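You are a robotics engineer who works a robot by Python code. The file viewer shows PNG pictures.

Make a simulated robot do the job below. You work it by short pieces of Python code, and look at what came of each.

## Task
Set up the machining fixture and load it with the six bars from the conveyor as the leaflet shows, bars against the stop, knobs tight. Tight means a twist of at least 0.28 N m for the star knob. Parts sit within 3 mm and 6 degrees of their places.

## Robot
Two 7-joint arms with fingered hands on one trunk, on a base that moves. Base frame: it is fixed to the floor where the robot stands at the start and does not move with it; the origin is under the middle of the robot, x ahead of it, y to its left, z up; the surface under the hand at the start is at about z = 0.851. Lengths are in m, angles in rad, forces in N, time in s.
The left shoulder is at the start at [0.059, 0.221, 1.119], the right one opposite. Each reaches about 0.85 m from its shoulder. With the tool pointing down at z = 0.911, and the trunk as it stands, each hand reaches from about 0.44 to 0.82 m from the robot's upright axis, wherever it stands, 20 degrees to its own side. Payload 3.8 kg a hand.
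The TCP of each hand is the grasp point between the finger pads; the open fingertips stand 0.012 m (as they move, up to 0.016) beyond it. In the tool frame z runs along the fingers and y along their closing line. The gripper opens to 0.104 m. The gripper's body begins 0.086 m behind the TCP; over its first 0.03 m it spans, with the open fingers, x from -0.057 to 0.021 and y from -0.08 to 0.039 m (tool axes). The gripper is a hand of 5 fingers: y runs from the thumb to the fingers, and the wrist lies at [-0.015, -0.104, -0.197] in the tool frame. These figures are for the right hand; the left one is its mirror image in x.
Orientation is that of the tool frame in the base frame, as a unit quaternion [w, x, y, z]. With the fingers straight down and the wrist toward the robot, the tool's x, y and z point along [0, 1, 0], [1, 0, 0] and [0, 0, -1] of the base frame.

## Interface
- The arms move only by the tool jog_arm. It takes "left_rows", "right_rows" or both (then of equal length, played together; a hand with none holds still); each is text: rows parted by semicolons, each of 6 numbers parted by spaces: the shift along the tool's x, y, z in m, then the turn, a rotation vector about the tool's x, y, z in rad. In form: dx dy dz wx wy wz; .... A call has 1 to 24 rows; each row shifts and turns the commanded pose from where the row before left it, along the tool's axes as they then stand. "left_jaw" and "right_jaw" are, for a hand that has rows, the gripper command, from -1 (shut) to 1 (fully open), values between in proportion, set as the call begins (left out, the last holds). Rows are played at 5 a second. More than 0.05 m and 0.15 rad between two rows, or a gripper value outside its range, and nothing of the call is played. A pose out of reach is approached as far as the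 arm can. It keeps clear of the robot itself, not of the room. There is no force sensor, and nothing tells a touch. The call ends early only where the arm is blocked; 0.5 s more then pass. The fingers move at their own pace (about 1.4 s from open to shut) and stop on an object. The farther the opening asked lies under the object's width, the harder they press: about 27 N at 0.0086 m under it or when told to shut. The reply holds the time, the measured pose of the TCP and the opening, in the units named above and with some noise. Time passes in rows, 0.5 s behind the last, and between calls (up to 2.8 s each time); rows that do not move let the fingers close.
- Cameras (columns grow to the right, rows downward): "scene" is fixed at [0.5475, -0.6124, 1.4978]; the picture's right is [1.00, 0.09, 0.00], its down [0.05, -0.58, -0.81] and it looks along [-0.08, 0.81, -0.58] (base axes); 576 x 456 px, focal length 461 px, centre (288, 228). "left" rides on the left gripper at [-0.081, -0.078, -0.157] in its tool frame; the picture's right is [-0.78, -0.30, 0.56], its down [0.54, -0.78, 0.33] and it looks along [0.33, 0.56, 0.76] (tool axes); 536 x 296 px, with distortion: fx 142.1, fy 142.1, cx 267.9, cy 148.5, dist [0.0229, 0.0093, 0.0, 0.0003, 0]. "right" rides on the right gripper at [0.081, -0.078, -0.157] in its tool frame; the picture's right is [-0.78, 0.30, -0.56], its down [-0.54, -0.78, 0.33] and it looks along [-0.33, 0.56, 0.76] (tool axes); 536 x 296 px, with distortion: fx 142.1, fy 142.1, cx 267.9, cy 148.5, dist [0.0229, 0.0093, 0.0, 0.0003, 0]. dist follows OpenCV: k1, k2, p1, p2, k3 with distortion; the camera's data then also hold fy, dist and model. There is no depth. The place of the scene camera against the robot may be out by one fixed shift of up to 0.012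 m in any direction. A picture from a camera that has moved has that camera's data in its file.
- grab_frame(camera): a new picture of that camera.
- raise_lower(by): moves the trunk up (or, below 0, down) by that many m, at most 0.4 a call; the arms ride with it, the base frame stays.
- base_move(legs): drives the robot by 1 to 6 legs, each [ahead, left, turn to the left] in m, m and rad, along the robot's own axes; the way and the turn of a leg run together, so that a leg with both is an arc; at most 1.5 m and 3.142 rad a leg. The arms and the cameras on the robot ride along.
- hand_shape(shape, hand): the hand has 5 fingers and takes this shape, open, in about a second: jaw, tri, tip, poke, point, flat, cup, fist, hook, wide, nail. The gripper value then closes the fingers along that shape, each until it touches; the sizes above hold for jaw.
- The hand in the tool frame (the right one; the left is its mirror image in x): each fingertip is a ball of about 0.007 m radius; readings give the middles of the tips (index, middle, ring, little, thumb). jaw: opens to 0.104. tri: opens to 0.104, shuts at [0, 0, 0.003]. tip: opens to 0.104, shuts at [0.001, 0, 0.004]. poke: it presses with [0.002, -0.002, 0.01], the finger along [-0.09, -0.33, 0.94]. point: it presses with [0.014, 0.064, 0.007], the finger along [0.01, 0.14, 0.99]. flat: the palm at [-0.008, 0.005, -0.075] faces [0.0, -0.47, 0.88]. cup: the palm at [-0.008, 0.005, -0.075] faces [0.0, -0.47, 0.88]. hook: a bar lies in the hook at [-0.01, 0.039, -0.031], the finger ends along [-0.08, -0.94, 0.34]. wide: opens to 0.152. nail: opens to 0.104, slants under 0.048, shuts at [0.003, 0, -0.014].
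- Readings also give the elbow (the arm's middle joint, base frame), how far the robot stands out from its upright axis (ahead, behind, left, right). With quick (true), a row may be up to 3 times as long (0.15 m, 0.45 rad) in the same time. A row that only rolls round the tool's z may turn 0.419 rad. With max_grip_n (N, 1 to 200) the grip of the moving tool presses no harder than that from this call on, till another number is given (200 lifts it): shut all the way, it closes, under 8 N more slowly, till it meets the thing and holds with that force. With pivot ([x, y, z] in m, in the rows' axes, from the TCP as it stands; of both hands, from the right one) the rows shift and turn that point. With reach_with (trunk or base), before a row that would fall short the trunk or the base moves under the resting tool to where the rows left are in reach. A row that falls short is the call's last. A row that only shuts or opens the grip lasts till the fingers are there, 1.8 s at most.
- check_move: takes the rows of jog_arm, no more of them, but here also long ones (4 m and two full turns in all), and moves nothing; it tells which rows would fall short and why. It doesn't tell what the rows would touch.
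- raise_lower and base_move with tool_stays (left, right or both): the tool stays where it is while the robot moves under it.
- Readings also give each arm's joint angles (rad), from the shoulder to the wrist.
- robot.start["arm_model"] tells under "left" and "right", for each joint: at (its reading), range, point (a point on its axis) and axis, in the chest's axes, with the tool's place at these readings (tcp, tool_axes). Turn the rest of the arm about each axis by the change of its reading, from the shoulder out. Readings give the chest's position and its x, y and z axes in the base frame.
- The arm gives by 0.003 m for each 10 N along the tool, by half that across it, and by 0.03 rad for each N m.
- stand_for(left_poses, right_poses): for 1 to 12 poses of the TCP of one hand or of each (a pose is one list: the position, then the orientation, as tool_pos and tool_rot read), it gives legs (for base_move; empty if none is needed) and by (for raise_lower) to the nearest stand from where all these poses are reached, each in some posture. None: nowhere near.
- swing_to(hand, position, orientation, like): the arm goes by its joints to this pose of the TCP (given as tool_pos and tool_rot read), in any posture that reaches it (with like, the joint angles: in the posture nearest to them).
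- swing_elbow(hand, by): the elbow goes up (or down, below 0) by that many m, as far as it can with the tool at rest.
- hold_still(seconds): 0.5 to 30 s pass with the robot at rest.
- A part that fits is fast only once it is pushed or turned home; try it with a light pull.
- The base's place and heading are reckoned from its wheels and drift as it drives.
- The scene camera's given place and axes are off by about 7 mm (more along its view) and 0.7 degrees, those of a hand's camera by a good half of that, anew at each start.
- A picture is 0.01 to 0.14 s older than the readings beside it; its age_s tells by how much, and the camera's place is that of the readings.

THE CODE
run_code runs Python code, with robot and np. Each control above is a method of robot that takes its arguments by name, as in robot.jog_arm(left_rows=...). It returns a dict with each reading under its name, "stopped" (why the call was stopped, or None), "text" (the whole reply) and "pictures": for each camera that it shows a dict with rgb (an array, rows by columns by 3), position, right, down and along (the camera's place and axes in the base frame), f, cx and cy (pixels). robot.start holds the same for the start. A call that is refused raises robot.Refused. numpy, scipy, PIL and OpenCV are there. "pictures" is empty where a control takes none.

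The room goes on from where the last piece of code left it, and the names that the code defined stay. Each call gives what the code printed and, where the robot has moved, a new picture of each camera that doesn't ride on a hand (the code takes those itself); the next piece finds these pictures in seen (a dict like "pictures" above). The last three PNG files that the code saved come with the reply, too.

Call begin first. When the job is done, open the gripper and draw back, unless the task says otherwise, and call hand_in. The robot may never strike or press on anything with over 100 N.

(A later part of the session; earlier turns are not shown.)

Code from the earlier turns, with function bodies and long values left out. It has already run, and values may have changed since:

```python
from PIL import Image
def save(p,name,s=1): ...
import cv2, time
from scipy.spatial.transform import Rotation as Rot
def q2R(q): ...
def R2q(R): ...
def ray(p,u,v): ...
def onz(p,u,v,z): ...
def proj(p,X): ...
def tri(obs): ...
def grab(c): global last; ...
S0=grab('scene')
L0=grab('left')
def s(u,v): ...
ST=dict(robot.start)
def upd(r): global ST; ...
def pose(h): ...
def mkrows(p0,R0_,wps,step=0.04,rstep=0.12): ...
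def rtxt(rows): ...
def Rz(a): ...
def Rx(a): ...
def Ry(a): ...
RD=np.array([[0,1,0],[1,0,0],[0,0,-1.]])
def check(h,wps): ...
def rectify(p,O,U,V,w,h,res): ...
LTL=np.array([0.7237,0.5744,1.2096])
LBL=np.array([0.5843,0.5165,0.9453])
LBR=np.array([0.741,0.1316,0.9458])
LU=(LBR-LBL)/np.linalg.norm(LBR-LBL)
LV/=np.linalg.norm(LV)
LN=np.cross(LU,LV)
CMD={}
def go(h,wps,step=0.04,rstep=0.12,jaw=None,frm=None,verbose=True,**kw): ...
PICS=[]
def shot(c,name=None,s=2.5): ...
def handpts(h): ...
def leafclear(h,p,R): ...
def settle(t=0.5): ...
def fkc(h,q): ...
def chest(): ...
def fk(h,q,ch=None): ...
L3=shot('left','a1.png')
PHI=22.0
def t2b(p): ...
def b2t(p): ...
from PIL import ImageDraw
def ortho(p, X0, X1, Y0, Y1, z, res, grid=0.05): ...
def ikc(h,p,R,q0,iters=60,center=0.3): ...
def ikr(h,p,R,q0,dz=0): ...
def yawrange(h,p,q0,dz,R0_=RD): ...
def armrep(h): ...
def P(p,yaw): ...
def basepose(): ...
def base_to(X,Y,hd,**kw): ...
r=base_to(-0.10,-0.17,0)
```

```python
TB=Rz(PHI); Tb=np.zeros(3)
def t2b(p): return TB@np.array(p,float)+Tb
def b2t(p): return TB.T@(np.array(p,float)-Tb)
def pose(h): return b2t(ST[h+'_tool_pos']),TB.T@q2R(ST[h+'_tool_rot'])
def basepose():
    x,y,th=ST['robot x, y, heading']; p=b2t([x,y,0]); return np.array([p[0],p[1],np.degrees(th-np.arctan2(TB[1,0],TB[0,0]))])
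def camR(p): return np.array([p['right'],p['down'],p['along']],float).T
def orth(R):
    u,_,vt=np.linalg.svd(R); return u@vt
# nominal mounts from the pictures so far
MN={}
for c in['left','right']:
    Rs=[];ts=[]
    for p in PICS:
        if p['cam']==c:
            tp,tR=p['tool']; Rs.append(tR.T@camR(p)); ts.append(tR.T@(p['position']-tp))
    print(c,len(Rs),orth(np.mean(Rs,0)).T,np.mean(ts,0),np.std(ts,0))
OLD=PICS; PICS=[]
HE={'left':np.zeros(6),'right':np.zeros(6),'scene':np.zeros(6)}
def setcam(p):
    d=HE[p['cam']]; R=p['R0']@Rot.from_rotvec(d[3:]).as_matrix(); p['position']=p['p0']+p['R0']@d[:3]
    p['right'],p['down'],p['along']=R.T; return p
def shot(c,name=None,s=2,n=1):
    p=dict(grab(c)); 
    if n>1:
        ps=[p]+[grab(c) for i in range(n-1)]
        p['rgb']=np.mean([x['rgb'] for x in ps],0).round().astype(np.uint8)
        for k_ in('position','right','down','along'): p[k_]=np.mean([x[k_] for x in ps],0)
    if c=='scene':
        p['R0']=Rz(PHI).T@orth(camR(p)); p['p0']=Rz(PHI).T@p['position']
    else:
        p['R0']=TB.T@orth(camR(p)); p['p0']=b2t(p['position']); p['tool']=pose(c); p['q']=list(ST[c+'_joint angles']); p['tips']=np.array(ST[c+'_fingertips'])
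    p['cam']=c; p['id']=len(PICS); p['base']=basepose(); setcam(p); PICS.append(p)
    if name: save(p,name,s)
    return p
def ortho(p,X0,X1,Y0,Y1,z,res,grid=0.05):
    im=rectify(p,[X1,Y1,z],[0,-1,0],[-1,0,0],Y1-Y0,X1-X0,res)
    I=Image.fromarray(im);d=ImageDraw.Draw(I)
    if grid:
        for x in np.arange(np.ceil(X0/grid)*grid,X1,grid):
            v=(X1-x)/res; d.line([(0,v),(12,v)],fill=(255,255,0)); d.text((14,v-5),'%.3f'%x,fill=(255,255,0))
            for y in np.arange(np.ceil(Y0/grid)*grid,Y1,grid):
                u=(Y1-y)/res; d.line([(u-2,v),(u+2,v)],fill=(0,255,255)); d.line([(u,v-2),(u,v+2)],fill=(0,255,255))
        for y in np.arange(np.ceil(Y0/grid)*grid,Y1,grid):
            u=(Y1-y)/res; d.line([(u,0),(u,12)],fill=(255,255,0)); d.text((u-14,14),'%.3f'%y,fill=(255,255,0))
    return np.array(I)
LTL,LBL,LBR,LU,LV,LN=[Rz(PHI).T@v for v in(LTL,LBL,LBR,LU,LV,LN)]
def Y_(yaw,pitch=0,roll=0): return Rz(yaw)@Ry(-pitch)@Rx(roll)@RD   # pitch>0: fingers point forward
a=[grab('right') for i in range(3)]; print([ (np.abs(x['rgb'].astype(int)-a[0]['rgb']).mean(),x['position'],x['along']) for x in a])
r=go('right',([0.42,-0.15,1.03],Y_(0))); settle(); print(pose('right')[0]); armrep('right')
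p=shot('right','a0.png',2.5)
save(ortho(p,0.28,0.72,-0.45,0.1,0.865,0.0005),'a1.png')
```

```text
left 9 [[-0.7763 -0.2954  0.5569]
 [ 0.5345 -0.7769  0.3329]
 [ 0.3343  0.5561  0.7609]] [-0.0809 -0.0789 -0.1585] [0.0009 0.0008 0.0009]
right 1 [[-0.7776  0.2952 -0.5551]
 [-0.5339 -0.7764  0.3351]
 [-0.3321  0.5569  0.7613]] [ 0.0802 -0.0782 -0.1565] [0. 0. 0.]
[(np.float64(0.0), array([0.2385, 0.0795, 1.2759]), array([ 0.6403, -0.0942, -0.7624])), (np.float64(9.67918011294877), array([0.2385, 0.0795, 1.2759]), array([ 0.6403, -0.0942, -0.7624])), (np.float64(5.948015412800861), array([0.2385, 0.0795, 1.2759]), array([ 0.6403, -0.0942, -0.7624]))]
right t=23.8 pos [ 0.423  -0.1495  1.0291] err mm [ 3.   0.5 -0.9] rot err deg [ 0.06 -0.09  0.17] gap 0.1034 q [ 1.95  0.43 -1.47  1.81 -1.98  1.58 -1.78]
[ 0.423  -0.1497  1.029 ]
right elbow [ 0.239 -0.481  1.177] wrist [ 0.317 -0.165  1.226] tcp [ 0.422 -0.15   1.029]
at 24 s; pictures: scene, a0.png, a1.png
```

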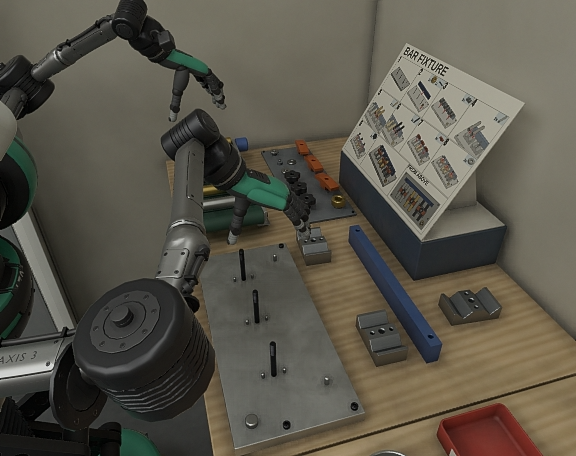

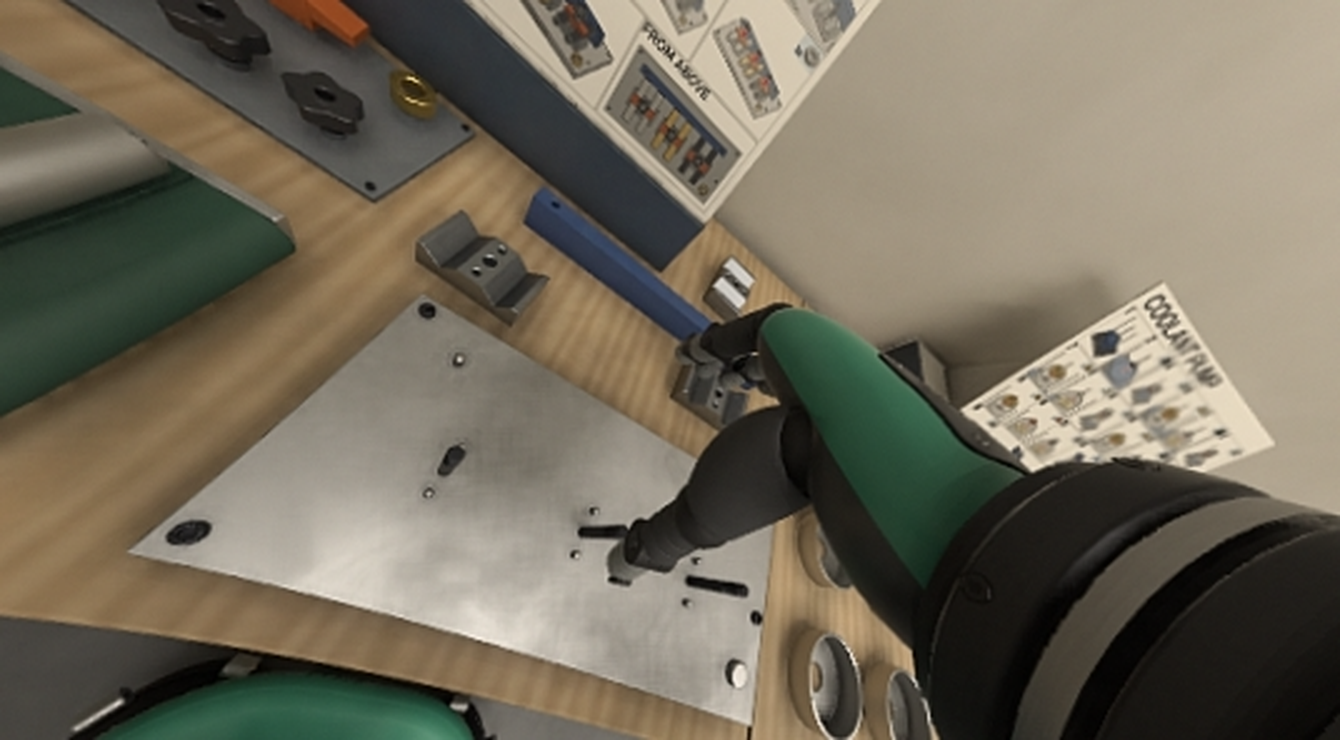

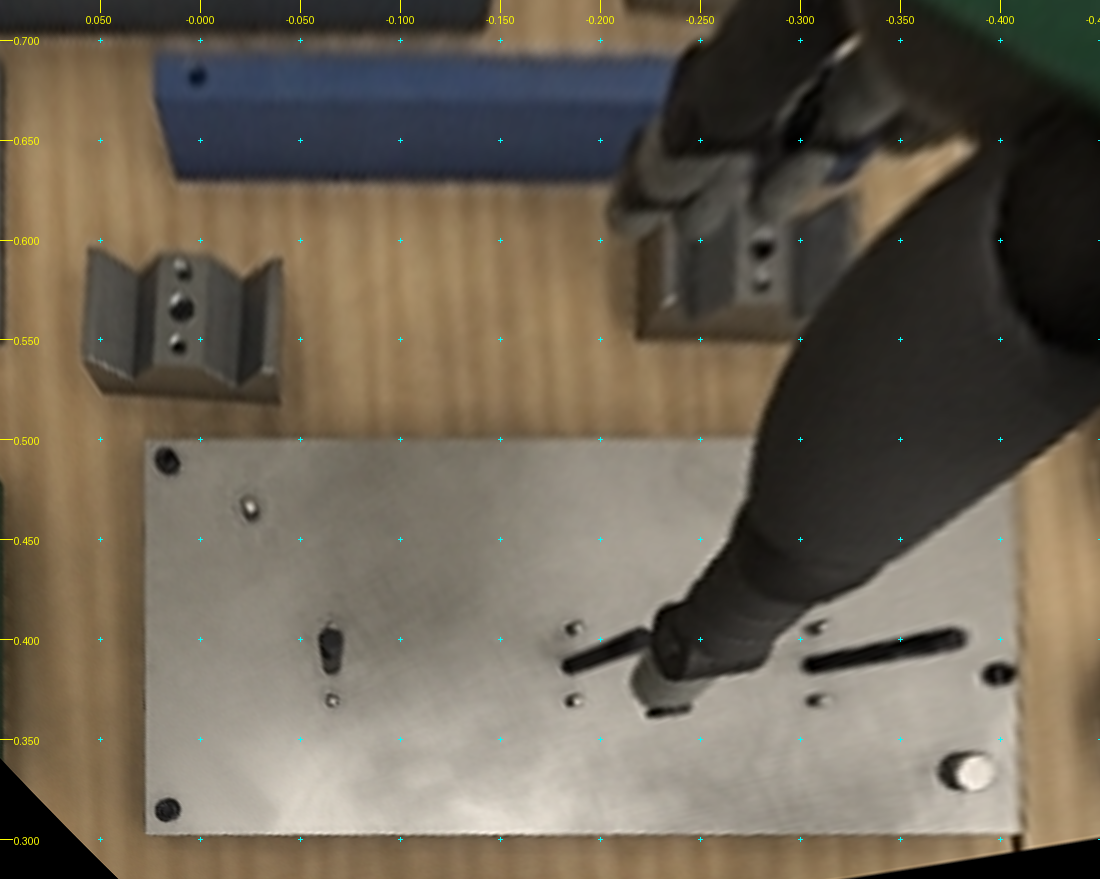

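```python
def feas(h,wps):
    t=check(h,wps); ok=t.startswith('every row')
    if not ok: print('   NOT OK:',t[:260])
    return ok
CAL=[p]
views=[([0.45,-0.27,1.0],Y_(0)),([0.46,-0.38,1.0],Y_(10)),([0.55,-0.36,0.98],Y_(-10,15)),([0.58,-0.22,0.98],Y_(0,25)),([0.52,-0.12,1.0],Y_(35,10)),
 ([0.45,-0.12,1.0],Y_(45,0,-15)),([0.44,-0.2,1.0],Y_(20,-10,20)),([0.44,-0.25,1.02],Y_(-35,0,0)),([0.42,-0.3,1.02],Y_(-70,0,0)),([0.40,-0.2,1.02],Y_(-90,15,0)),([0.45,-0.2,1.02],Y_(-40,20,15)),([0.48,-0.2,1.02],Y_(0,10,-20))]
for v in views:
    if not feas('right',[v]): continue
    go('right',v); settle(); 
    CAL.append(shot('right',n=3))
def sheet(ps,name,cols=3,s=1):
    ims=[(p['rgb'] if isinstance(p,dict) else p) for p in ps]
    h=max(i.shape[0] for i in ims);w=max(i.shape[1] for i in ims)
    rows=(len(ims)+cols-1)//cols
    S=np.zeros((rows*(h+2),cols*(w+2),3),np.uint8)
    for i,im in enumerate(ims): S[(i//cols)*(h+2):(i//cols)*(h+2)+im.shape[0],(i%cols)*(w+2):(i%cols)*(w+2)+im.shape[1]]=im
    save(S,name,s)
sheet(CAL,'a0.png')
```

```text
right t=26.2 pos [ 0.4482 -0.2687  1.0004] err mm [-1.8  1.3  0.4] rot err deg [-0.03 -0.16 -0.4 ] gap 0.1034 q [ 1.88  0.78 -1.49  1.94 -2.01  1.45 -1.96]
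right t=27.8 pos [ 0.4579 -0.3825  1.003 ] err mm [-2.1 -2.5  3. ] rot err deg [-0.11 -0.23  0.36] gap 0.1034 q [ 1.83  1.12 -1.43  1.95 -1.86  1.25 -2.44]
right t=29.6 pos [ 0.5499 -0.36    0.9778] err mm [-0.1 -0.  -2.2] rot err deg [ 0.05  0.47 -0.23] gap 0.1034 q [ 1.77  0.87 -1.53  1.79 -2.38  1.25 -1.91]
right t=31.6 pos [ 0.5779 -0.2177  0.9769] err mm [-2.1  2.3 -3.1] rot err deg [ 0.2  -0.09  0.01] gap 0.1034 q [ 1.76  0.56 -1.59  1.67 -2.61  1.17 -1.77]
right t=34.4 pos [ 0.5228 -0.1205  1.0008] err mm [ 2.8 -0.5  0.8] rot err deg [-0.21 -0.17  0.07] gap 0.1034 q [ 1.84  0.45 -1.51  1.53 -1.93  0.96 -2.54]
right t=36.0 pos [ 0.4491 -0.1201  1.0001] err mm [-0.9 -0.1  0.1] rot err deg [-0.05 -0.26  0.08] gap 0.1034 q [ 1.95  0.42 -1.57  1.73 -1.93  1.19 -2.6 ]
right t=38.5 pos [ 0.4383 -0.202   1.0017] err mm [-1.7 -2.   1.7] rot err deg [ 0.07 -0.05 -0.19] gap 0.1034 q [ 1.8   0.74 -1.41  1.74 -1.58  1.2  -2.31]
right t=41.1 pos [ 0.4425 -0.2483  1.0189] err mm [ 2.5  1.7 -1.1] rot err deg [ 0.25 -0.04 -0.07] gap 0.1034 q [ 2.04  0.52 -1.61  1.78 -1.92  1.79 -1.34]
right t=43.3 pos [ 0.4188 -0.3021  1.0221] err mm [-1.2 -2.1  2.1] rot err deg [-0.23  0.12 -0.16] gap 0.1034 q [ 2.37  0.43 -2.01  1.71 -1.5   1.82 -0.83]
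right t=45.9 pos [ 0.4018 -0.1996  1.0236] err mm [1.8 0.4 3.6] rot err deg [0.26 0.07 0.09] gap 0.1034 q [ 2.4  -0.19 -2.23  1.21 -1.11  2.01 -0.59]
right t=48.7 pos [ 0.4468 -0.1991  1.0169] err mm [-3.2  0.9 -3.1] rot err deg [-0.38 -0.08  0.03] gap 0.1034 q [ 2.44  0.24 -2.09  1.94 -1.96  1.54 -0.75]
right t=51.7 pos [ 0.4783 -0.201   1.0196] err mm [-1.7 -1.  -0.4] rot err deg [0.06 0.01 0.19] gap 0.1034 q [ 2.43  0.23 -2.1   1.71 -1.84  1.32 -1.75]
at 52 s; pictures: scene, a0.png
```

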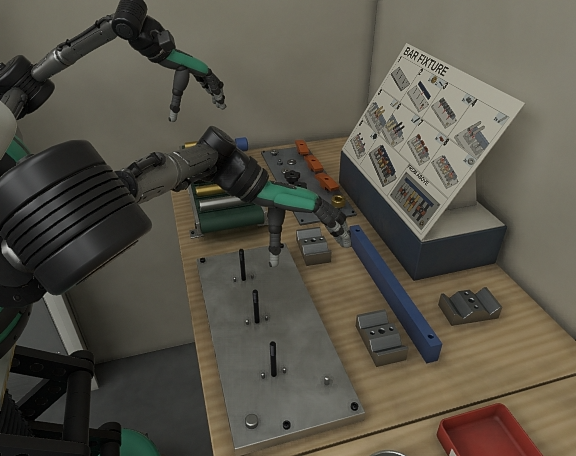

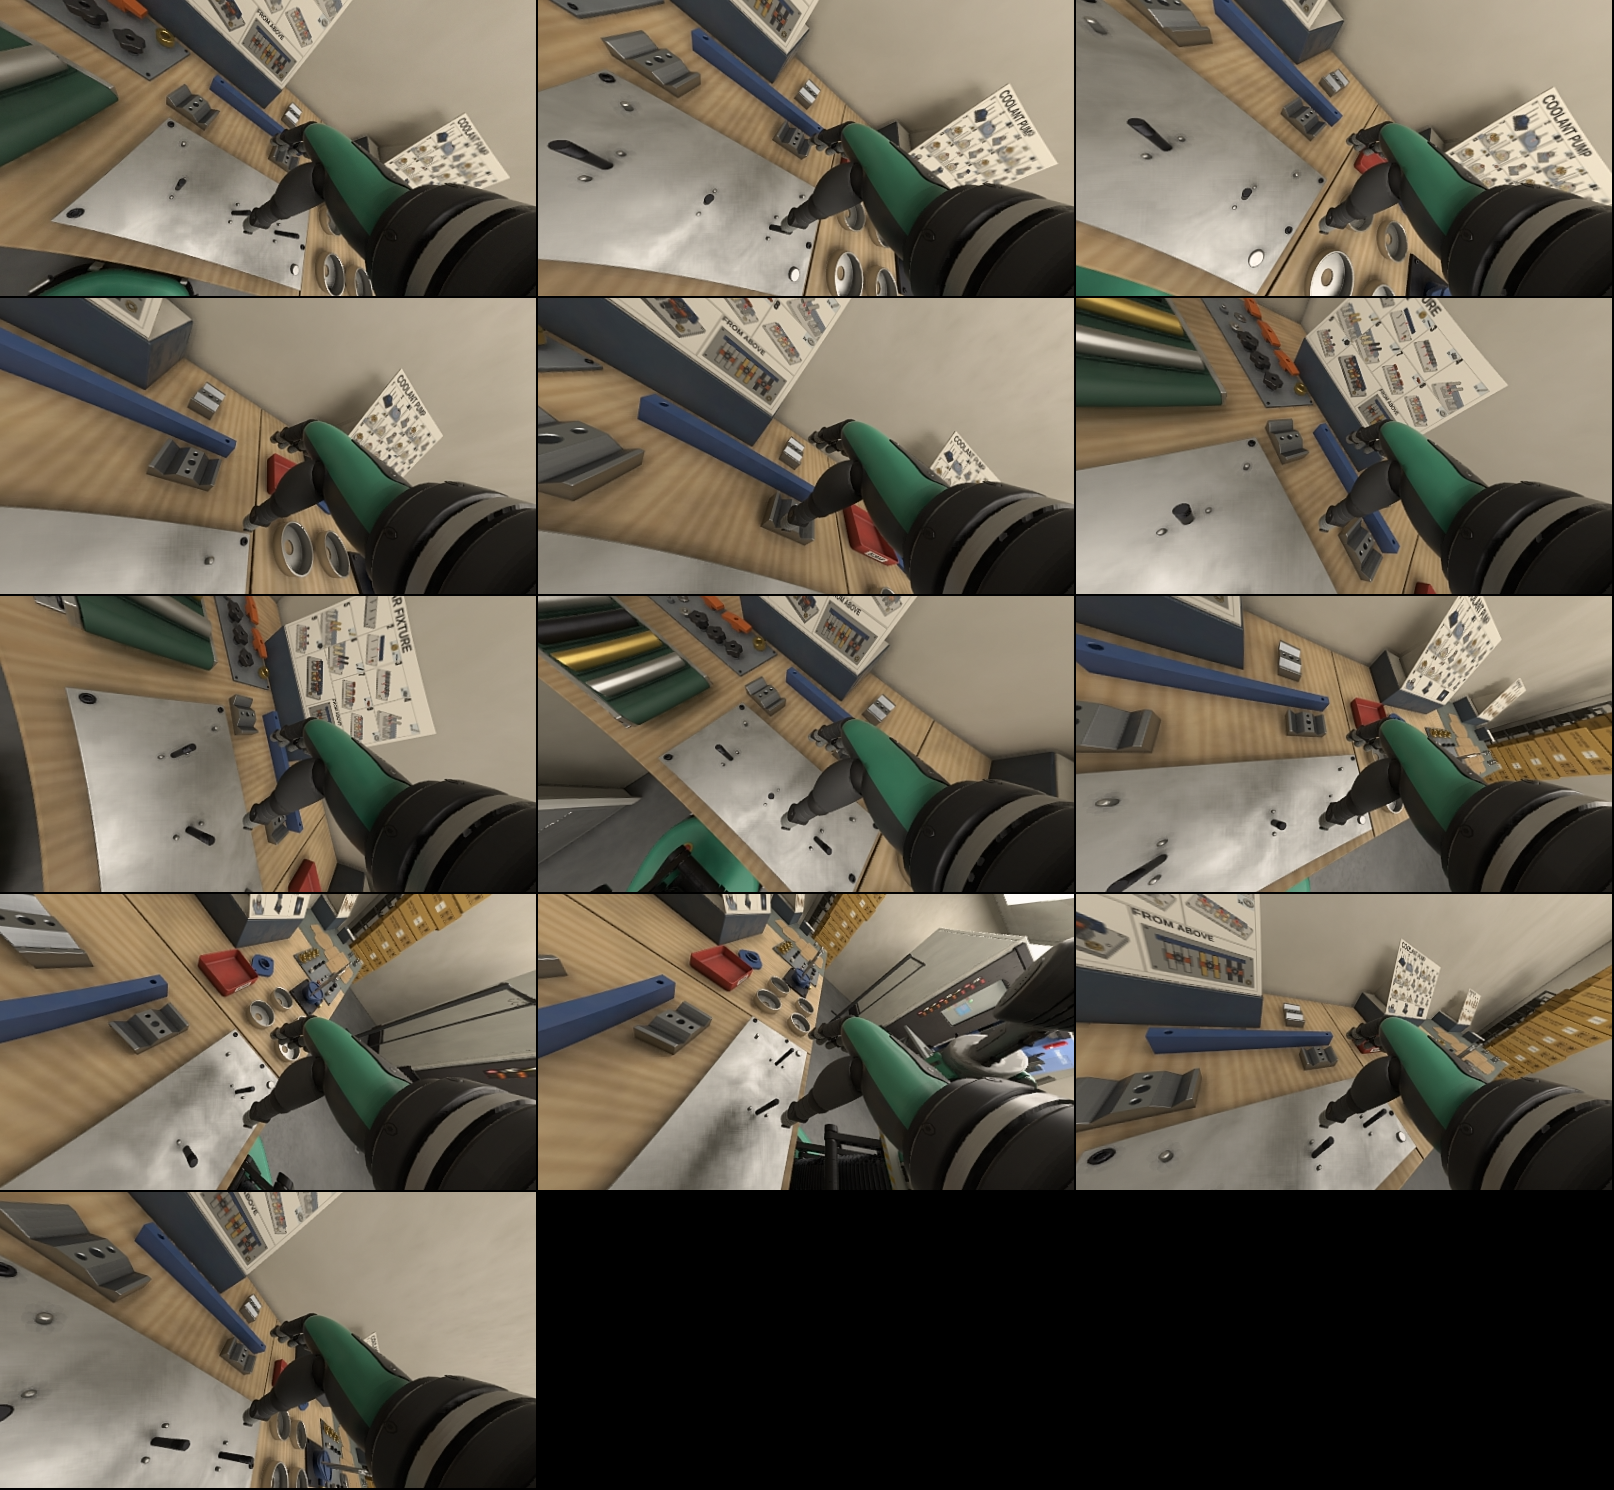

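```python
from scipy.optimize import least_squares
from scipy import ndimage as ndi
def gray(p):
    if 'g' not in p: p['g']=p['rgb'].astype(np.float32).mean(2)
    return p['g']
HANDPOLY=np.array([(668,345),(700,322),(770,300),(830,310),(900,345),(1030,455),(1200,470),(1340,520),(1340,745),(925,745),(910,650),(800,510),(740,555),(680,562),(620,592),(600,570),(630,515),(680,480),(720,425),(770,402),(715,398),(668,370)])/2.5
def handmask(c):
    m=np.zeros((296,536),np.uint8); P_=HANDPOLY.copy()
    if c=='left': P_[:,0]=535-P_[:,0]
    cv2.fillPoly(m,[P_.round().astype(np.int32)],1); return cv2.dilate(m,np.ones((7,7),np.uint8))>0
HM={c:handmask(c) for c in('left','right')}
def vis(p,X,m=3,mask=True):
    X=np.atleast_2d(X); uv=proj(p,X); H,W=p['rgb'].shape[:2]
    Xc=(X-p['position'])@camR(p)
    ok=(Xc[:,2]>0.02)&(np.hypot(Xc[:,0],Xc[:,1])<2.4*Xc[:,2])&(uv[:,0]>m)&(uv[:,0]<W-1-m)&(uv[:,1]>m)&(uv[:,1]<H-1-m)
    if mask and p['cam']!='scene':
        i=np.where(ok)[0]; M=p.get('mask',HM[p['cam']]); ok[i]=~M[uv[i,1].round().astype(int),uv[i,0].round().astype(int)]
    return ok
def patch(p,X,half,res=0.00025):
    return rectify(p,np.array(X)+[half,half,0],[0,-1,0],[-1,0,0],2*half+res*1.01,2*half+res*1.01,res)
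def blob(p,X,r,search=0.006,sign=1,res=0.00025,ro=1.6):
    X=np.array(X,float)
    ring=X+np.array([[np.cos(a),np.sin(a),0] for a in np.arange(8)*np.pi/4])*r*1.5
    if not vis(p,ring).all(): return None
    n=int(np.ceil(r*ro/res)); half=(n+int(search/res))*res
    g=patch(p,X,half,res).astype(np.float32).mean(2)
    yy,xx=np.mgrid[-n:n+1,-n:n+1]*res; rr=np.hypot(xx,yy)
    T=np.tanh((rr-r)/0.0008)*sign; M=(rr<=r*ro).astype(np.float32)
    c=cv2.matchTemplate(g,T.astype(np.float32),cv2.TM_CCOEFF_NORMED,mask=M); c[~np.isfinite(c)]=0
    i,j=np.unravel_index(c.argmax(),c.shape)
    if i in(0,c.shape[0]-1) or j in(0,c.shape[1]-1): return None
    di=0.5*(c[i-1,j]-c[i+1,j])/(c[i-1,j]-2*c[i,j]+c[i+1,j]); dj=0.5*(c[i,j-1]-c[i,j+1])/(c[i,j-1]-2*c[i,j]+c[i,j+1])
    m=(c.shape[0]-1)/2; Xn=X+[-(i+di-m)*res,-(j+dj-m)*res,0]
    return proj(p,Xn)[0],float(c[i,j]),Xn
LM={'sFL':([0.489,0.016,0.867],0.0058),'sNL':([0.315,0.016,0.867],0.0058),'sFR':([0.489,-0.396,0.867],0.0058),'sMR':([0.383,-0.396,0.867],0.0058),
 'tN':([0.577,0.112,0.856],0.0035),'tF':([0.700,0.112,0.856],0.0035)}
def initlm(n,obs,r):
    X,e=tri(obs); print(n,X,e); LM[n]=(X,r)
c0_,c1,c3,c4,c8,c9=[CAL[i] for i in(0,1,3,4,8,9)]
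initlm('hL',[(c0_,221.5,82),(c4,120,106.5),(c8,20,51)],0.0035)
initlm('hR',[(c3,227,144),(c8,248,106),(c9,157,90)],0.0035)
initlm('vA',[(c0_,196,104),(c1,128,63),(c4,42,135)],0.0045)
initlm('vB',[(c3,192,163),(c8,229,123),(c9,150,125)],0.0045)
initlm('vC',[(c3,207,100),(c8,213,63),(c4,255,152)],0.0045)
def detect(ps,names,search=0.007,thr=0.6):
    O=[]
    for p in ps:
        for n in names:
            b=blob(p,LM[n][0],LM[n][1],search)
            if b and b[1]>thr: O.append((p,n,b[0],b[1],b[2]))
    return O
O=detect(CAL,list(LM))
for n in LM:
    oo=[o for o in O if o[1]==n]
    if len(oo)>1: print(n,len(oo),tri([(o[0],*o[2]) for o in oo]),[round(o[3],2) for o in oo])
sheet([patch(o[0],o[4],0.012,0.0003) for n in LM for o in O if o[1]==n],'a0.png',cols=14)
```

```text
hL [ 0.6642 -0.0008  0.8786] [0.0012, 0.0038, 0.0028]
hR [ 0.6453 -0.3209  0.8944] [0.0002, 0.0008, 0.0007]
vA [0.5854 0.0152 0.8431] [0.0031, 0.004, 0.007]
vB [ 0.6126 -0.2818  0.8447] [0.0035, 0.0024, 0.0014]
vC [ 0.7849 -0.2534  0.8632] [0.0022, 0.003, 0.0015]
sFL 5 (array([0.4907, 0.0159, 0.8626]), [0.0012, 0.0009, 0.0022, 0.001, 0.0025]) [0.93, 0.8, 0.91, 0.87, 0.89]
sNL 3 (array([0.3155, 0.015 , 0.8666]), [0.001, 0.0017, 0.0007]) [0.96, 0.91, 0.86]
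sFR 4 (array([ 0.4917, -0.4002,  0.8622]), [0.0007, 0.001, 0.0015, 0.001]) [0.96, 0.89, 0.92, 0.81]
sMR 6 (array([ 0.3831, -0.4014,  0.8621]), [0.0005, 0.0008, 0.0009, 0.0018, 0.0019, 0.0016]) [0.79, 0.88, 0.96, 0.9, 0.92, 0.83]
tF 5 (array([0.7099, 0.1194, 0.8449]), [0.0008, 0.0015, 0.0021, 0.0008, 0.0035]) [0.93, 0.76, 0.85, 0.86, 0.91]
hL 9 (array([ 0.6656, -0.0028,  0.8804]), [0.001, 0.0011, 0.0016, 0.0022, 0.0006, 0.0029, 0.0014, 0.0005, 0.0009]) [0.95, 0.86, 0.84, 0.95, 0.94, 0.83, 0.83, 0.89, 0.89]
hR 6 (array([ 0.6532, -0.3227,  0.8898]), [0.001, 0.0008, 0.0003, 0.0022, 0.0037, 0.0052]) [0.94, 0.95, 0.93, 0.77, 0.93, 0.71]
vA 4 (array([0.5655, 0.008 , 0.8636]), [0.0006, 0.0005, 0.0005, 0.0005]) [0.73, 0.86, 0.69, 0.65]
vB 3 (array([ 0.591 , -0.2791,  0.8697]), [0.0002, 0.0003, 0.0002]) [0.91, 0.81, 0.7]
at 52 s; pictures: a0.png
```

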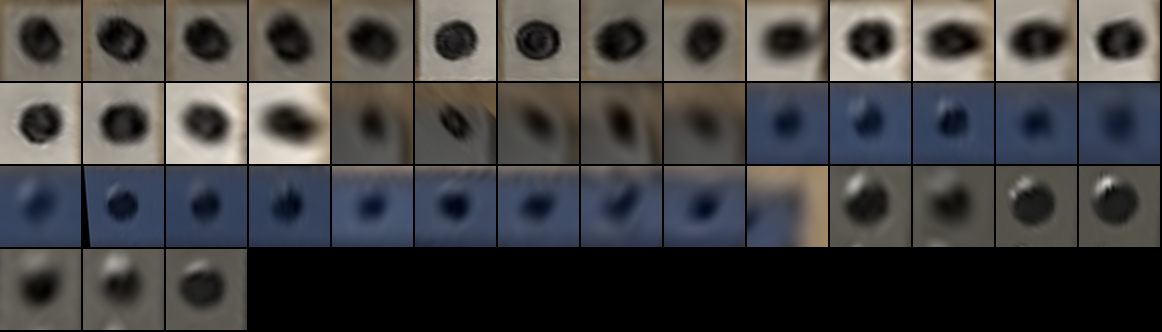

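```python
def ba(O,cams,fixed=(),verbose=True):
    names=[n for n in LM if sum(o[1]==n for o in O)>=2 and n not in fixed]
    O=[o for o in O if o[1] in names or o[1] in fixed]
    x0=np.r_[np.concatenate([HE[c] for c in cams]),np.concatenate([LM[n][0] for n in names]) if names else []]
    ps={id(o[0]):o[0] for o in O}
    def ap(x):
        for i,c in enumerate(cams): HE[c]=x[6*i:6*i+6].copy()
        for i,n in enumerate(names): LM[n]=(x[6*len(cams)+3*i:6*len(cams)+3*i+3].copy(),LM[n][1])
        for p in ps.values(): setcam(p)
    def res(x):
        ap(x)
        return np.r_[np.concatenate([proj(o[0],LM[o[1]][0])[0]-o[2] for o in O]),np.concatenate([HE[c]/np.array([.005]*3+[.01]*3)*0.2 for c in cams])]
    r=least_squares(res,x0,loss='soft_l1',f_scale=0.3,x_scale=0.001); e=res(r.x)[:2*len(O)].reshape(-1,2)
    for p in PICS: setcam(p)
    if verbose:
        print('n',len(O),'median px',np.median(np.hypot(*e.T)),'rms',np.sqrt((e**2).mean()))
        sd=np.sqrt(np.diag(np.linalg.inv(r.jac.T@r.jac)))*0.25
        for i,c in enumerate(cams): print(c,HE[c],'sd',sd[6*i:6*i+6])
        for n in names: print(n,LM[n][0],sum(o[1]==n for o in O))
    return O,e
LM['vA']=([0.5655,0.008,0.864],0.0045);LM['vB']=([0.591,-0.279,0.866],0.0045);LM['vC']=([0.785,-0.2534,0.865],0.0045)
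LM['tF']=([0.7099,0.1194,0.845],0.0035);LM['tN']=([0.577,0.119,0.845],0.0035);LM['hR']=([0.655,-0.323,0.883],0.0035);LM['hL']=([0.665,-0.003,0.881],0.0035)
for it in range(3):
    O=detect(CAL,list(LM),0.007 if it==0 else 0.004,0.72); O,e=ba(O,['right'],verbose=it==2)
print([(o[0]['id'],o[1],ee.round(1)) for o,ee in zip(O,e) if np.hypot(*ee)>0.5])
```

```text
n 70 median px 0.36191880380148445 rms 0.3302724387966576
right [ 0.0018 -0.0013  0.0021 -0.0038 -0.0011  0.0065] sd [0.0006 0.0007 0.0004 0.0013 0.0014 0.0012]
sFL [0.4946 0.0162 0.86  ] 6
sNL [0.3184 0.0157 0.8667] 3
sFR [ 0.4909 -0.3996  0.8657] 4
sMR [ 0.3836 -0.4005  0.8641] 6
tN [0.5763 0.1173 0.847 ] 4
tF [0.7109 0.116  0.8472] 5
hL [ 0.668  -0.0048  0.881 ] 9
hR [ 0.6587 -0.3257  0.8849] 9
vA [0.5661 0.0061 0.8663] 6
vB [ 0.5919 -0.2806  0.8706] 9
vC [ 0.7865 -0.2609  0.8691] 9
[(0, 'vC', array([0.5, 0.3])), (1, 'hL', array([-0.1, -0.5])), (2, 'sMR', array([-0.1,  0.6])), (3, 'vB', array([0.1, 0.6])), (3, 'vC', array([0.1, 0.6])), (5, 'tN', array([-0.4, -0.4])), (6, 'sNL', array([-0.2, -0.6])), (6, 'hR', array([ 0.6, -0.2])), (7, 'sFL', array([0.7, 0.8])), (7, 'sMR', array([-0.3, -0.6])), (7, 'tN', array([0.4, 0.6])), (7, 'tF', array([0.2, 0.5])), (7, 'hL', array([0.3, 0.5])), (7, 'vA', array([0.3, 0.5])), (7, 'vC', array([-0.3,  0.4])), (8, 'hL', array([0.1, 0.8])), (8, 'hR', array([-0. ,  0.8])), (8, 'vB', array([-0.1,  0.6])), (9, 'sFR', array([-0.1, -0.5])), (9, 'sMR', array([ 0.1, -0.6])), (11, 'sFL', array([-0.1, -0.9])), (11, 'hL', array([-0.5, -0.2])), (12, 'hL', array([-1.1,  0.1])), (12, 'hR', array([0.5, 0.6])), (12, 'vB', array([0.6, 0.4]))]
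at 52 s; pictures: none, as the robot has not moved
```

```python
def unit(v): v=np.array(v,float); return v/np.linalg.norm(v)
def seg(A,B,n,cam=None,faces=None,trim=0.08):
    A=np.array(A,float);B=np.array(B,float); t=np.linspace(trim,1-trim,n)[:,None]
    P_=A+t*(B-A); T=np.tile(unit(B-A),(n,1)); v=np.ones(n,bool)
    if faces is not None:
        d=cam-P_; d/=np.linalg.norm(d,axis=1)[:,None]; v=(d@np.array(faces,float).T).max(1)>0.08
    return P_,T,v
def circ(C,r,n,cam=None,mode=None,ax=(0,0,1)):
    ax=unit(ax); e1=unit(np.cross(ax,[0,1,0.]) if abs(ax[1])<0.9 else np.cross(ax,[1,0,0.])); e2=np.cross(ax,e1)
    a=np.arange(n)[:,None]*2*np.pi/n; N=np.cos(a)*e1+np.sin(a)*e2; P_=np.array(C)+r*N; T=-np.sin(a)*e1+np.cos(a)*e2; v=np.ones(n,bool)
    if mode:
        d=cam-P_; d/=np.linalg.norm(d,axis=1)[:,None]; f=(d*N).sum(1)
        v=f>0.05 if mode=='front' else f<-0.0
    return P_,T,v
def cyl(A,B,r,n,cam,trim=0.1):
    A=np.array(A,float);B=np.array(B,float);ax=unit(B-A); d=cam-A; d=d-ax*(d@ax); D=np.linalg.norm(d); d=d/D; s_=np.cross(ax,d)
    if D<r*1.5: D=r*1.5; ok=False
    else: ok=True
    c=r/D; out=[]
    for sg in(1,-1):
        o=r*(c*d+sg*np.sqrt(1-c*c)*s_); P_,T,v=seg(A+o,B+o,n,trim=trim); out.append((P_,T,v&ok))
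    return cat(out)
def cat(L): return tuple(np.concatenate([l[i] for l in L]) for i in range(3))
def box(lo,hi,cam,dens=0.012,skip=()):
    L=[];c=[lo,hi]
    for ax in range(3):
        a,b=[i for i in range(3) if i!=ax]
        for i in(0,1):
            for j in(0,1):
                if (ax,i,j) in skip: continue
                A=np.zeros(3);B=np.zeros(3);A[ax]=lo[ax];B[ax]=hi[ax];A[a]=B[a]=c[i][a];A[b]=B[b]=c[j][b]
                n1=np.zeros(3);n1[a]=2*i-1;n2=np.zeros(3);n2[b]=2*j-1
                L.append(seg(A,B,dens[ax],cam,[n1,n2]))
    return cat(L)
def objpose(V,n): return np.array([V[n+'.x'],V[n+'.y'],V[n+'.z']]),Rot.from_euler('xyz',[V.get(n+'.rx',0),V.get(n+'.ry',0),V.get(n+'.rz',0)]).as_matrix()
def placed(n,fn):
    def f(V,cam):
        t,R=objpose(V,n); P_,T,v=fn(V,R.T@(cam-t)); return P_@R.T+t,T@R.T,v
    f.nm=n; return f
def m_plate(V,cam):
    w,l=V['pw']/2,V['pl']/2; L=[]
    for A,B,n in[((w,-l,0),(w,l,0),30),((-w,-l,0),(-w,l,0),30),((-w,l,0),(w,l,0),16),((-w,-l,0),(w,-l,0),16)]:
        P_,T,v=seg(A,B,n,trim=0.03); L.append((P_,T,v))
    return cat(L)
def m_screws(V,cam):
    L=[]
    for x,y in[(V['scx'],V['scy']),(-V['scx'],V['scy']),(V['scx'],-V['scy']),(V['scm'],-V['scy'])]:
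        L+=[circ((x,y,V['sch']),V['scr'],12,cam,'back'),circ((x,y,0),V['scr'],12,cam,'front')]
    return cat(L)
def stud(V,i): return np.array([V['sx'],V['sy']+(1-i)*V['sp'],0])
def m_studs(V,cam,z0=0.0):
    L=[]
    for i in range(3):
        b=stud(V,i); L+=[cyl(b+[0,0,z0],b+[0,0,V['sh']],V['sr'],8,cam),circ(b+[0,0,V['sh']-0.0005],V['sr']-0.0003,10,cam,'back')]
        if z0==0: L+=[circ(b,V['sr'],10,cam,'front')]
    return cat(L)
def m_stop(V,cam):
    w,l,h=V['stw']/2,V['stl']/2,V['sth']
    return cat([box((-w,-l,0),(w,l,h),cam,(4,26,5))]+[circ((0,s_*V['stp']/2,h),V['sthr'],8) for s_ in(1,-1)])
V={'pl.x':0.404,'pl.y':-0.192,'pl.z':0.862,'pl.rz':0.0,'pl.rx':0.,'pl.ry':0.,'pw':0.2,'pl':0.44,'scx':0.088,'scy':0.208,'scm':-0.02,'sch':0.004,'scr':0.006,'sx':-0.015,'sy':0.008,'sp':0.12,'sh':0.07,'sr':0.004,
 'st.x':0.663,'st.y':-0.165,'st.z':0.847,'st.rz':-0.03,'stw':0.02,'stl':0.35,'sth':0.036,'stp':0.321,'sthr':0.0035}
def viewcam(p,d):
    q={k:p[k] for k in('f','cx','cy','cam','rgb')}; q['dist']=p.get('dist'); q['fy']=p.get('fy',p['f'])
    if 'mask' in p: q['mask']=p['mask']
    # correction in world axes, turning about a point near the TCP
    c=p['tool'][0] if 'tool' in p else p['position']; Rm=Rot.from_rotvec(d[3:]).as_matrix()
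    q['position']=c+Rm@(p['position']-c)+d[:3]; q['right'],q['down'],q['along']=(Rm@camR(p)).T; return q
def findedges(p,P_,T,v,rad,thr=6):
    ok=v&vis(p,P_); idx=np.where(ok)[0]
    if len(idx)==0: return idx,np.zeros((0,2)),np.zeros((0,2)),np.zeros(0)
    uv=proj(p,P_[idx]); t=proj(p,P_[idx]+1e-4*T[idx])-uv; t/=np.linalg.norm(t,axis=1)[:,None]+1e-12; n=np.c_[-t[:,1],t[:,0]]
    ss=np.arange(-rad-1,rad+1.01,0.25); im=p['rgb'].astype(np.float32); acc=0
    for dt in(-0.7,0,0.7):
        S=(uv[:,None]+ss[None,:,None]*n[:,None]+dt*t[:,None]).astype(np.float32)
        acc=acc+cv2.remap(im,S[...,0],S[...,1],cv2.INTER_CUBIC,borderMode=cv2.BORDER_REPLICATE)/3
    g=np.linalg.norm(ndi.gaussian_filter1d(acc,1.8,axis=1,order=1,mode='nearest'),axis=2)*4/1.732
    pk=np.zeros_like(g,bool); pk[:,1:-1]=(g[:,1:-1]>=g[:,:-2])&(g[:,1:-1]>g[:,2:]); pk&=np.abs(ss)<=rad
    sc=np.where(pk,g*np.exp(-0.5*(ss/(rad*0.7))**2),0); j=sc.argmax(1); r_=np.arange(len(idx)); j=np.clip(j,1,len(ss)-2)
    a,b,c=g[r_,j-1],g[r_,j],g[r_,j+1]; off=ss[j]+0.25*np.clip(0.5*(a-c)/(a-2*b+c-1e-9),-1,1)
    good=(sc.max(1)>0)&(b>thr)
    return idx[good],(uv+off[:,None]*n)[good],n[good],np.minimum(1,b[good]/20)
def fit(ps,models,free,rads=(4,2.5,1.5,1.2),camsd=None,prior=None,V_=None,thr=6,verbose=True,he=()):
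    V_=V if V_ is None else V_; prior=prior or {}
    for p in ps: p.setdefault('d',np.zeros(6))
    x0={k:V_[k] for k in free}; nf=len(free); nh=6*len(he)
    for rad in rads:
        M=[]
        for p in ps:
            q=viewcam(p,p['d']); mm=[]
            for m in models:
                if getattr(m,'only',None) and p['id'] not in m.only: continue
                e=findedges(q,*m(V_,q['position']),rad,thr)
                if len(e[0]): mm.append((m,e))
            M.append(mm)
        def rview(i):
            p=ps[i]; q=viewcam(p,p['d']); out=[np.zeros(0)]
            for m,(idx,uv,n,w) in M[i]: out.append(((proj(q,m(V_,q['position'])[0][idx])-uv)*n).sum(1)*w)
            return np.concatenate(out)
        for gn in range(3):
            r0=[rview(i) for i in range(len(ps))]; off=np.r_[0,np.cumsum([len(r) for r in r0])]; r=np.concatenate(r0)
            N=nf+nh+(6*len(ps) if camsd is not None else 0); J=np.zeros((len(r),N)); h=1e-5; Pw=np.zeros(N); Pr=np.zeros(N)
            for j,k in enumerate(free):
                V_[k]+=h; J[:,j]=(np.concatenate([rview(i) for i in range(len(ps))])-r)/h; V_[k]-=h
                sd=prior.get(k,0.1 if '.r' in k else 0.01); Pw[j]=1/sd**2; Pr[j]=V_[k]-x0[k]
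            for a,c in enumerate(he):
                for j in range(6):
                    HE[c][j]+=h; [setcam(p) for p in ps]; J[:,nf+6*a+j]=(np.concatenate([rview(i) for i in range(len(ps))])-r)/h; HE[c][j]-=h
                    Pw[nf+6*a+j]=1/(0.004 if j<3 else 0.008)**2; Pr[nf+6*a+j]=HE[c][j]
                [setcam(p) for p in ps]
            if camsd is not None:
                for i,p in enumerate(ps):
                    for j in range(6):
                        p['d'][j]+=h; J[off[i]:off[i+1],nf+nh+6*i+j]=(rview(i)-r0[i])/h; p['d'][j]-=h
                        Pw[nf+nh+6*i+j]=1/(camsd[j] if len(camsd)==6 else camsd[j//3])**2; Pr[nf+nh+6*i+j]=p['d'][j]
            c_=max(0.25,rad*0.25); W=1/(1+(r/c_)**2)/0.35**2
            H=J.T@(J*W[:,None])+np.diag(Pw); dx=-np.linalg.solve(H,J.T@(W*r)+Pw*Pr)
            for j,k in enumerate(free): V_[k]+=dx[j]
            for a,c in enumerate(he): HE[c]+=dx[nf+6*a:nf+6*a+6]
            if he: [setcam(p) for p in ps]
            if camsd is not None:
                for i,p in enumerate(ps): p['d']=p['d']+dx[nf+nh+6*i:nf+nh+6*i+6]
    sd=np.sqrt(np.diag(np.linalg.inv(H))); r=np.concatenate([rview(i) for i in range(len(ps))])
    if verbose:
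        print('edges',len(r),'med px %.2f'%np.median(np.abs(r)),'inl %.2f'%(np.abs(r)<0.4).mean())
        print(' '.join('%s=%.1f(%.1f)'%((k,np.degrees(V_[k]),np.degrees(s_)) if '.r' in k else (k,V_[k]*1e3,s_*1e3)) for k,s_ in zip(free,sd)))
        for a,c in enumerate(he): print(c,HE[c],sd[nf+6*a:nf+6*a+6])
        if camsd is not None and verbose>1:
            for p in ps: print(p['id'],p['cam'],(p['d'][:3]*1e3).round(1),np.degrees(p['d'][3:]).round(2))
    return r
COL=[(255,0,0),(0,255,0),(255,255,0),(0,255,255),(255,0,255),(255,128,0)]
def zoomcam(p,X,half,size=500,up=(0,0,1)):
    # a virtual pinhole camera at the same place, aimed at X
    q=viewcam(p,p.get('d',np.zeros(6))); o=q['position']; a=unit(np.array(X)-o); D=np.linalg.norm(np.array(X)-o)
    if abs(a@up)>0.97: up=(1,0,0)
    r_=unit(np.cross(a,up)); dn=np.cross(a,r_); hw,hh=(half,half) if np.isscalar(half) else half; res=2*hw/size
    im=rectify(q,np.array(X)-hw*r_-hh*dn,r_,dn,2*hw+res*.01,2*hh+res*.01,res)
    return {'rgb':im,'position':o,'right':r_,'down':dn,'along':a,'f':D/res,'cx':hw/res,'cy':hh/res,'cam':'scene'}
def over(p,models,X,half,size=500,V_=None,pts=(),gain=1.0,up=(0,0,1)):
    z=zoomcam(p,X,half,size,up); im=np.ascontiguousarray(np.clip(z['rgb']*float(gain),0,255).astype(np.uint8))
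    for i,m in enumerate(models):
        P_,T,v=m(V_ or V,z['position']); v=v&((P_-z['position'])@z['along']>0.02)
        for uv in proj(z,P_[v]) if v.any() else []:
            if np.abs(uv).max()<5000: cv2.circle(im,(int(uv[0]*16),int(uv[1]*16)),20,COL[i%6],-1,cv2.LINE_AA,4)
    for X_ in pts:
        uv=proj(z,X_)[0]; cv2.drawMarker(im,(int(round(uv[0])),int(round(uv[1]))),(255,0,255),cv2.MARKER_CROSS,7,1)
    cv2.putText(im,'%s%d'%(p['cam'][0],p['id']),(3,14),0,0.5,(255,255,0)); return im
PL,SC,SD,STP=placed('pl',m_plate),placed('pl',m_screws),placed('pl',m_studs),placed('st',m_stop)
t=time.time()
fit(CAL,[PL,SC,SD,STP],[k for k in V if k not in('pl.rx','pl.ry')],rads=(4,3,2,1.5,1.2),camsd=(0.001,0.003),he=['right'],verbose=2); print(time.time()-t)
sheet([over(CAL[i],[PL,SC,SD,STP],X,0.11) for i,X in[(0,[0.42,-0.06,0.87]),(1,[0.42,-0.1,0.87]),(2,[0.41,-0.3,0.87]),(3,[0.64,-0.28,0.87]),(4,[0.62,-0.03,0.87]),(6,[0.4,-0.1,0.87])]],'a0.png')
```

```text
edges 2462 med px 0.08 inl 0.96
pl.x=404.2(0.5) pl.y=-192.9(0.5) pl.z=862.8(1.3) pl.rz=-0.2(0.1) pw=198.2(0.6) pl=437.2(1.4) scx=87.0(0.3) scy=206.9(0.7) scm=-19.7(0.2) sch=4.4(0.3) scr=5.7(0.1) sx=-14.8(0.1) sy=5.2(0.1) sp=120.0(0.4) sh=75.7(0.3) sr=4.7(0.0) st.x=662.1(1.0) st.y=-165.4(0.8) st.z=841.4(1.4) st.rz=-0.6(0.1) stw=22.0(0.1) stl=359.2(1.2) sth=43.4(0.2) stp=318.6(1.1) sthr=4.1(0.1)
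right [ 0.0008 -0.0004  0.0019 -0.0003  0.001   0.0039] [0.0008 0.0007 0.001  0.0017 0.0014 0.0018]
0 right [ 0.1 -0.9 -0.3] [-0.1  -0.09 -0.08]
1 right [0.2 0.2 0.1] [ 0.19 -0.01  0.01]
2 right [-0.6  0.1 -0.3] [ 0.04 -0.04 -0.07]
3 right [-0.1 -0.6  0. ] [-0.05 -0.01 -0.01]
4 right [0.4 1.  0.5] [ 0.04 -0.02  0.  ]
5 right [-0.8  0.9  1. ] [0.01 0.02 0.08]
6 right [ 0.2 -0.3  0.5] [-0.06 -0.1  -0.01]
7 right [-0.  -0.8 -2.4] [0.09 0.03 0.03]
8 right [-0.4  0.2 -0.9] [ 0.01  0.09 -0.05]
9 right [ 0.9 -0.6  0.7] [ 0.07 -0.06  0.02]
10 right [0.1 0.6 0.2] [-0.06  0.04  0.01]
11 right [ 0.9  0.1 -0.1] [ 0.01 -0.   -0.03]
12 right [-1.1 -0.1  1.2] [-0.12  0.12  0.  ]
72.17751240730286
at 52 s; pictures: a0.png
```

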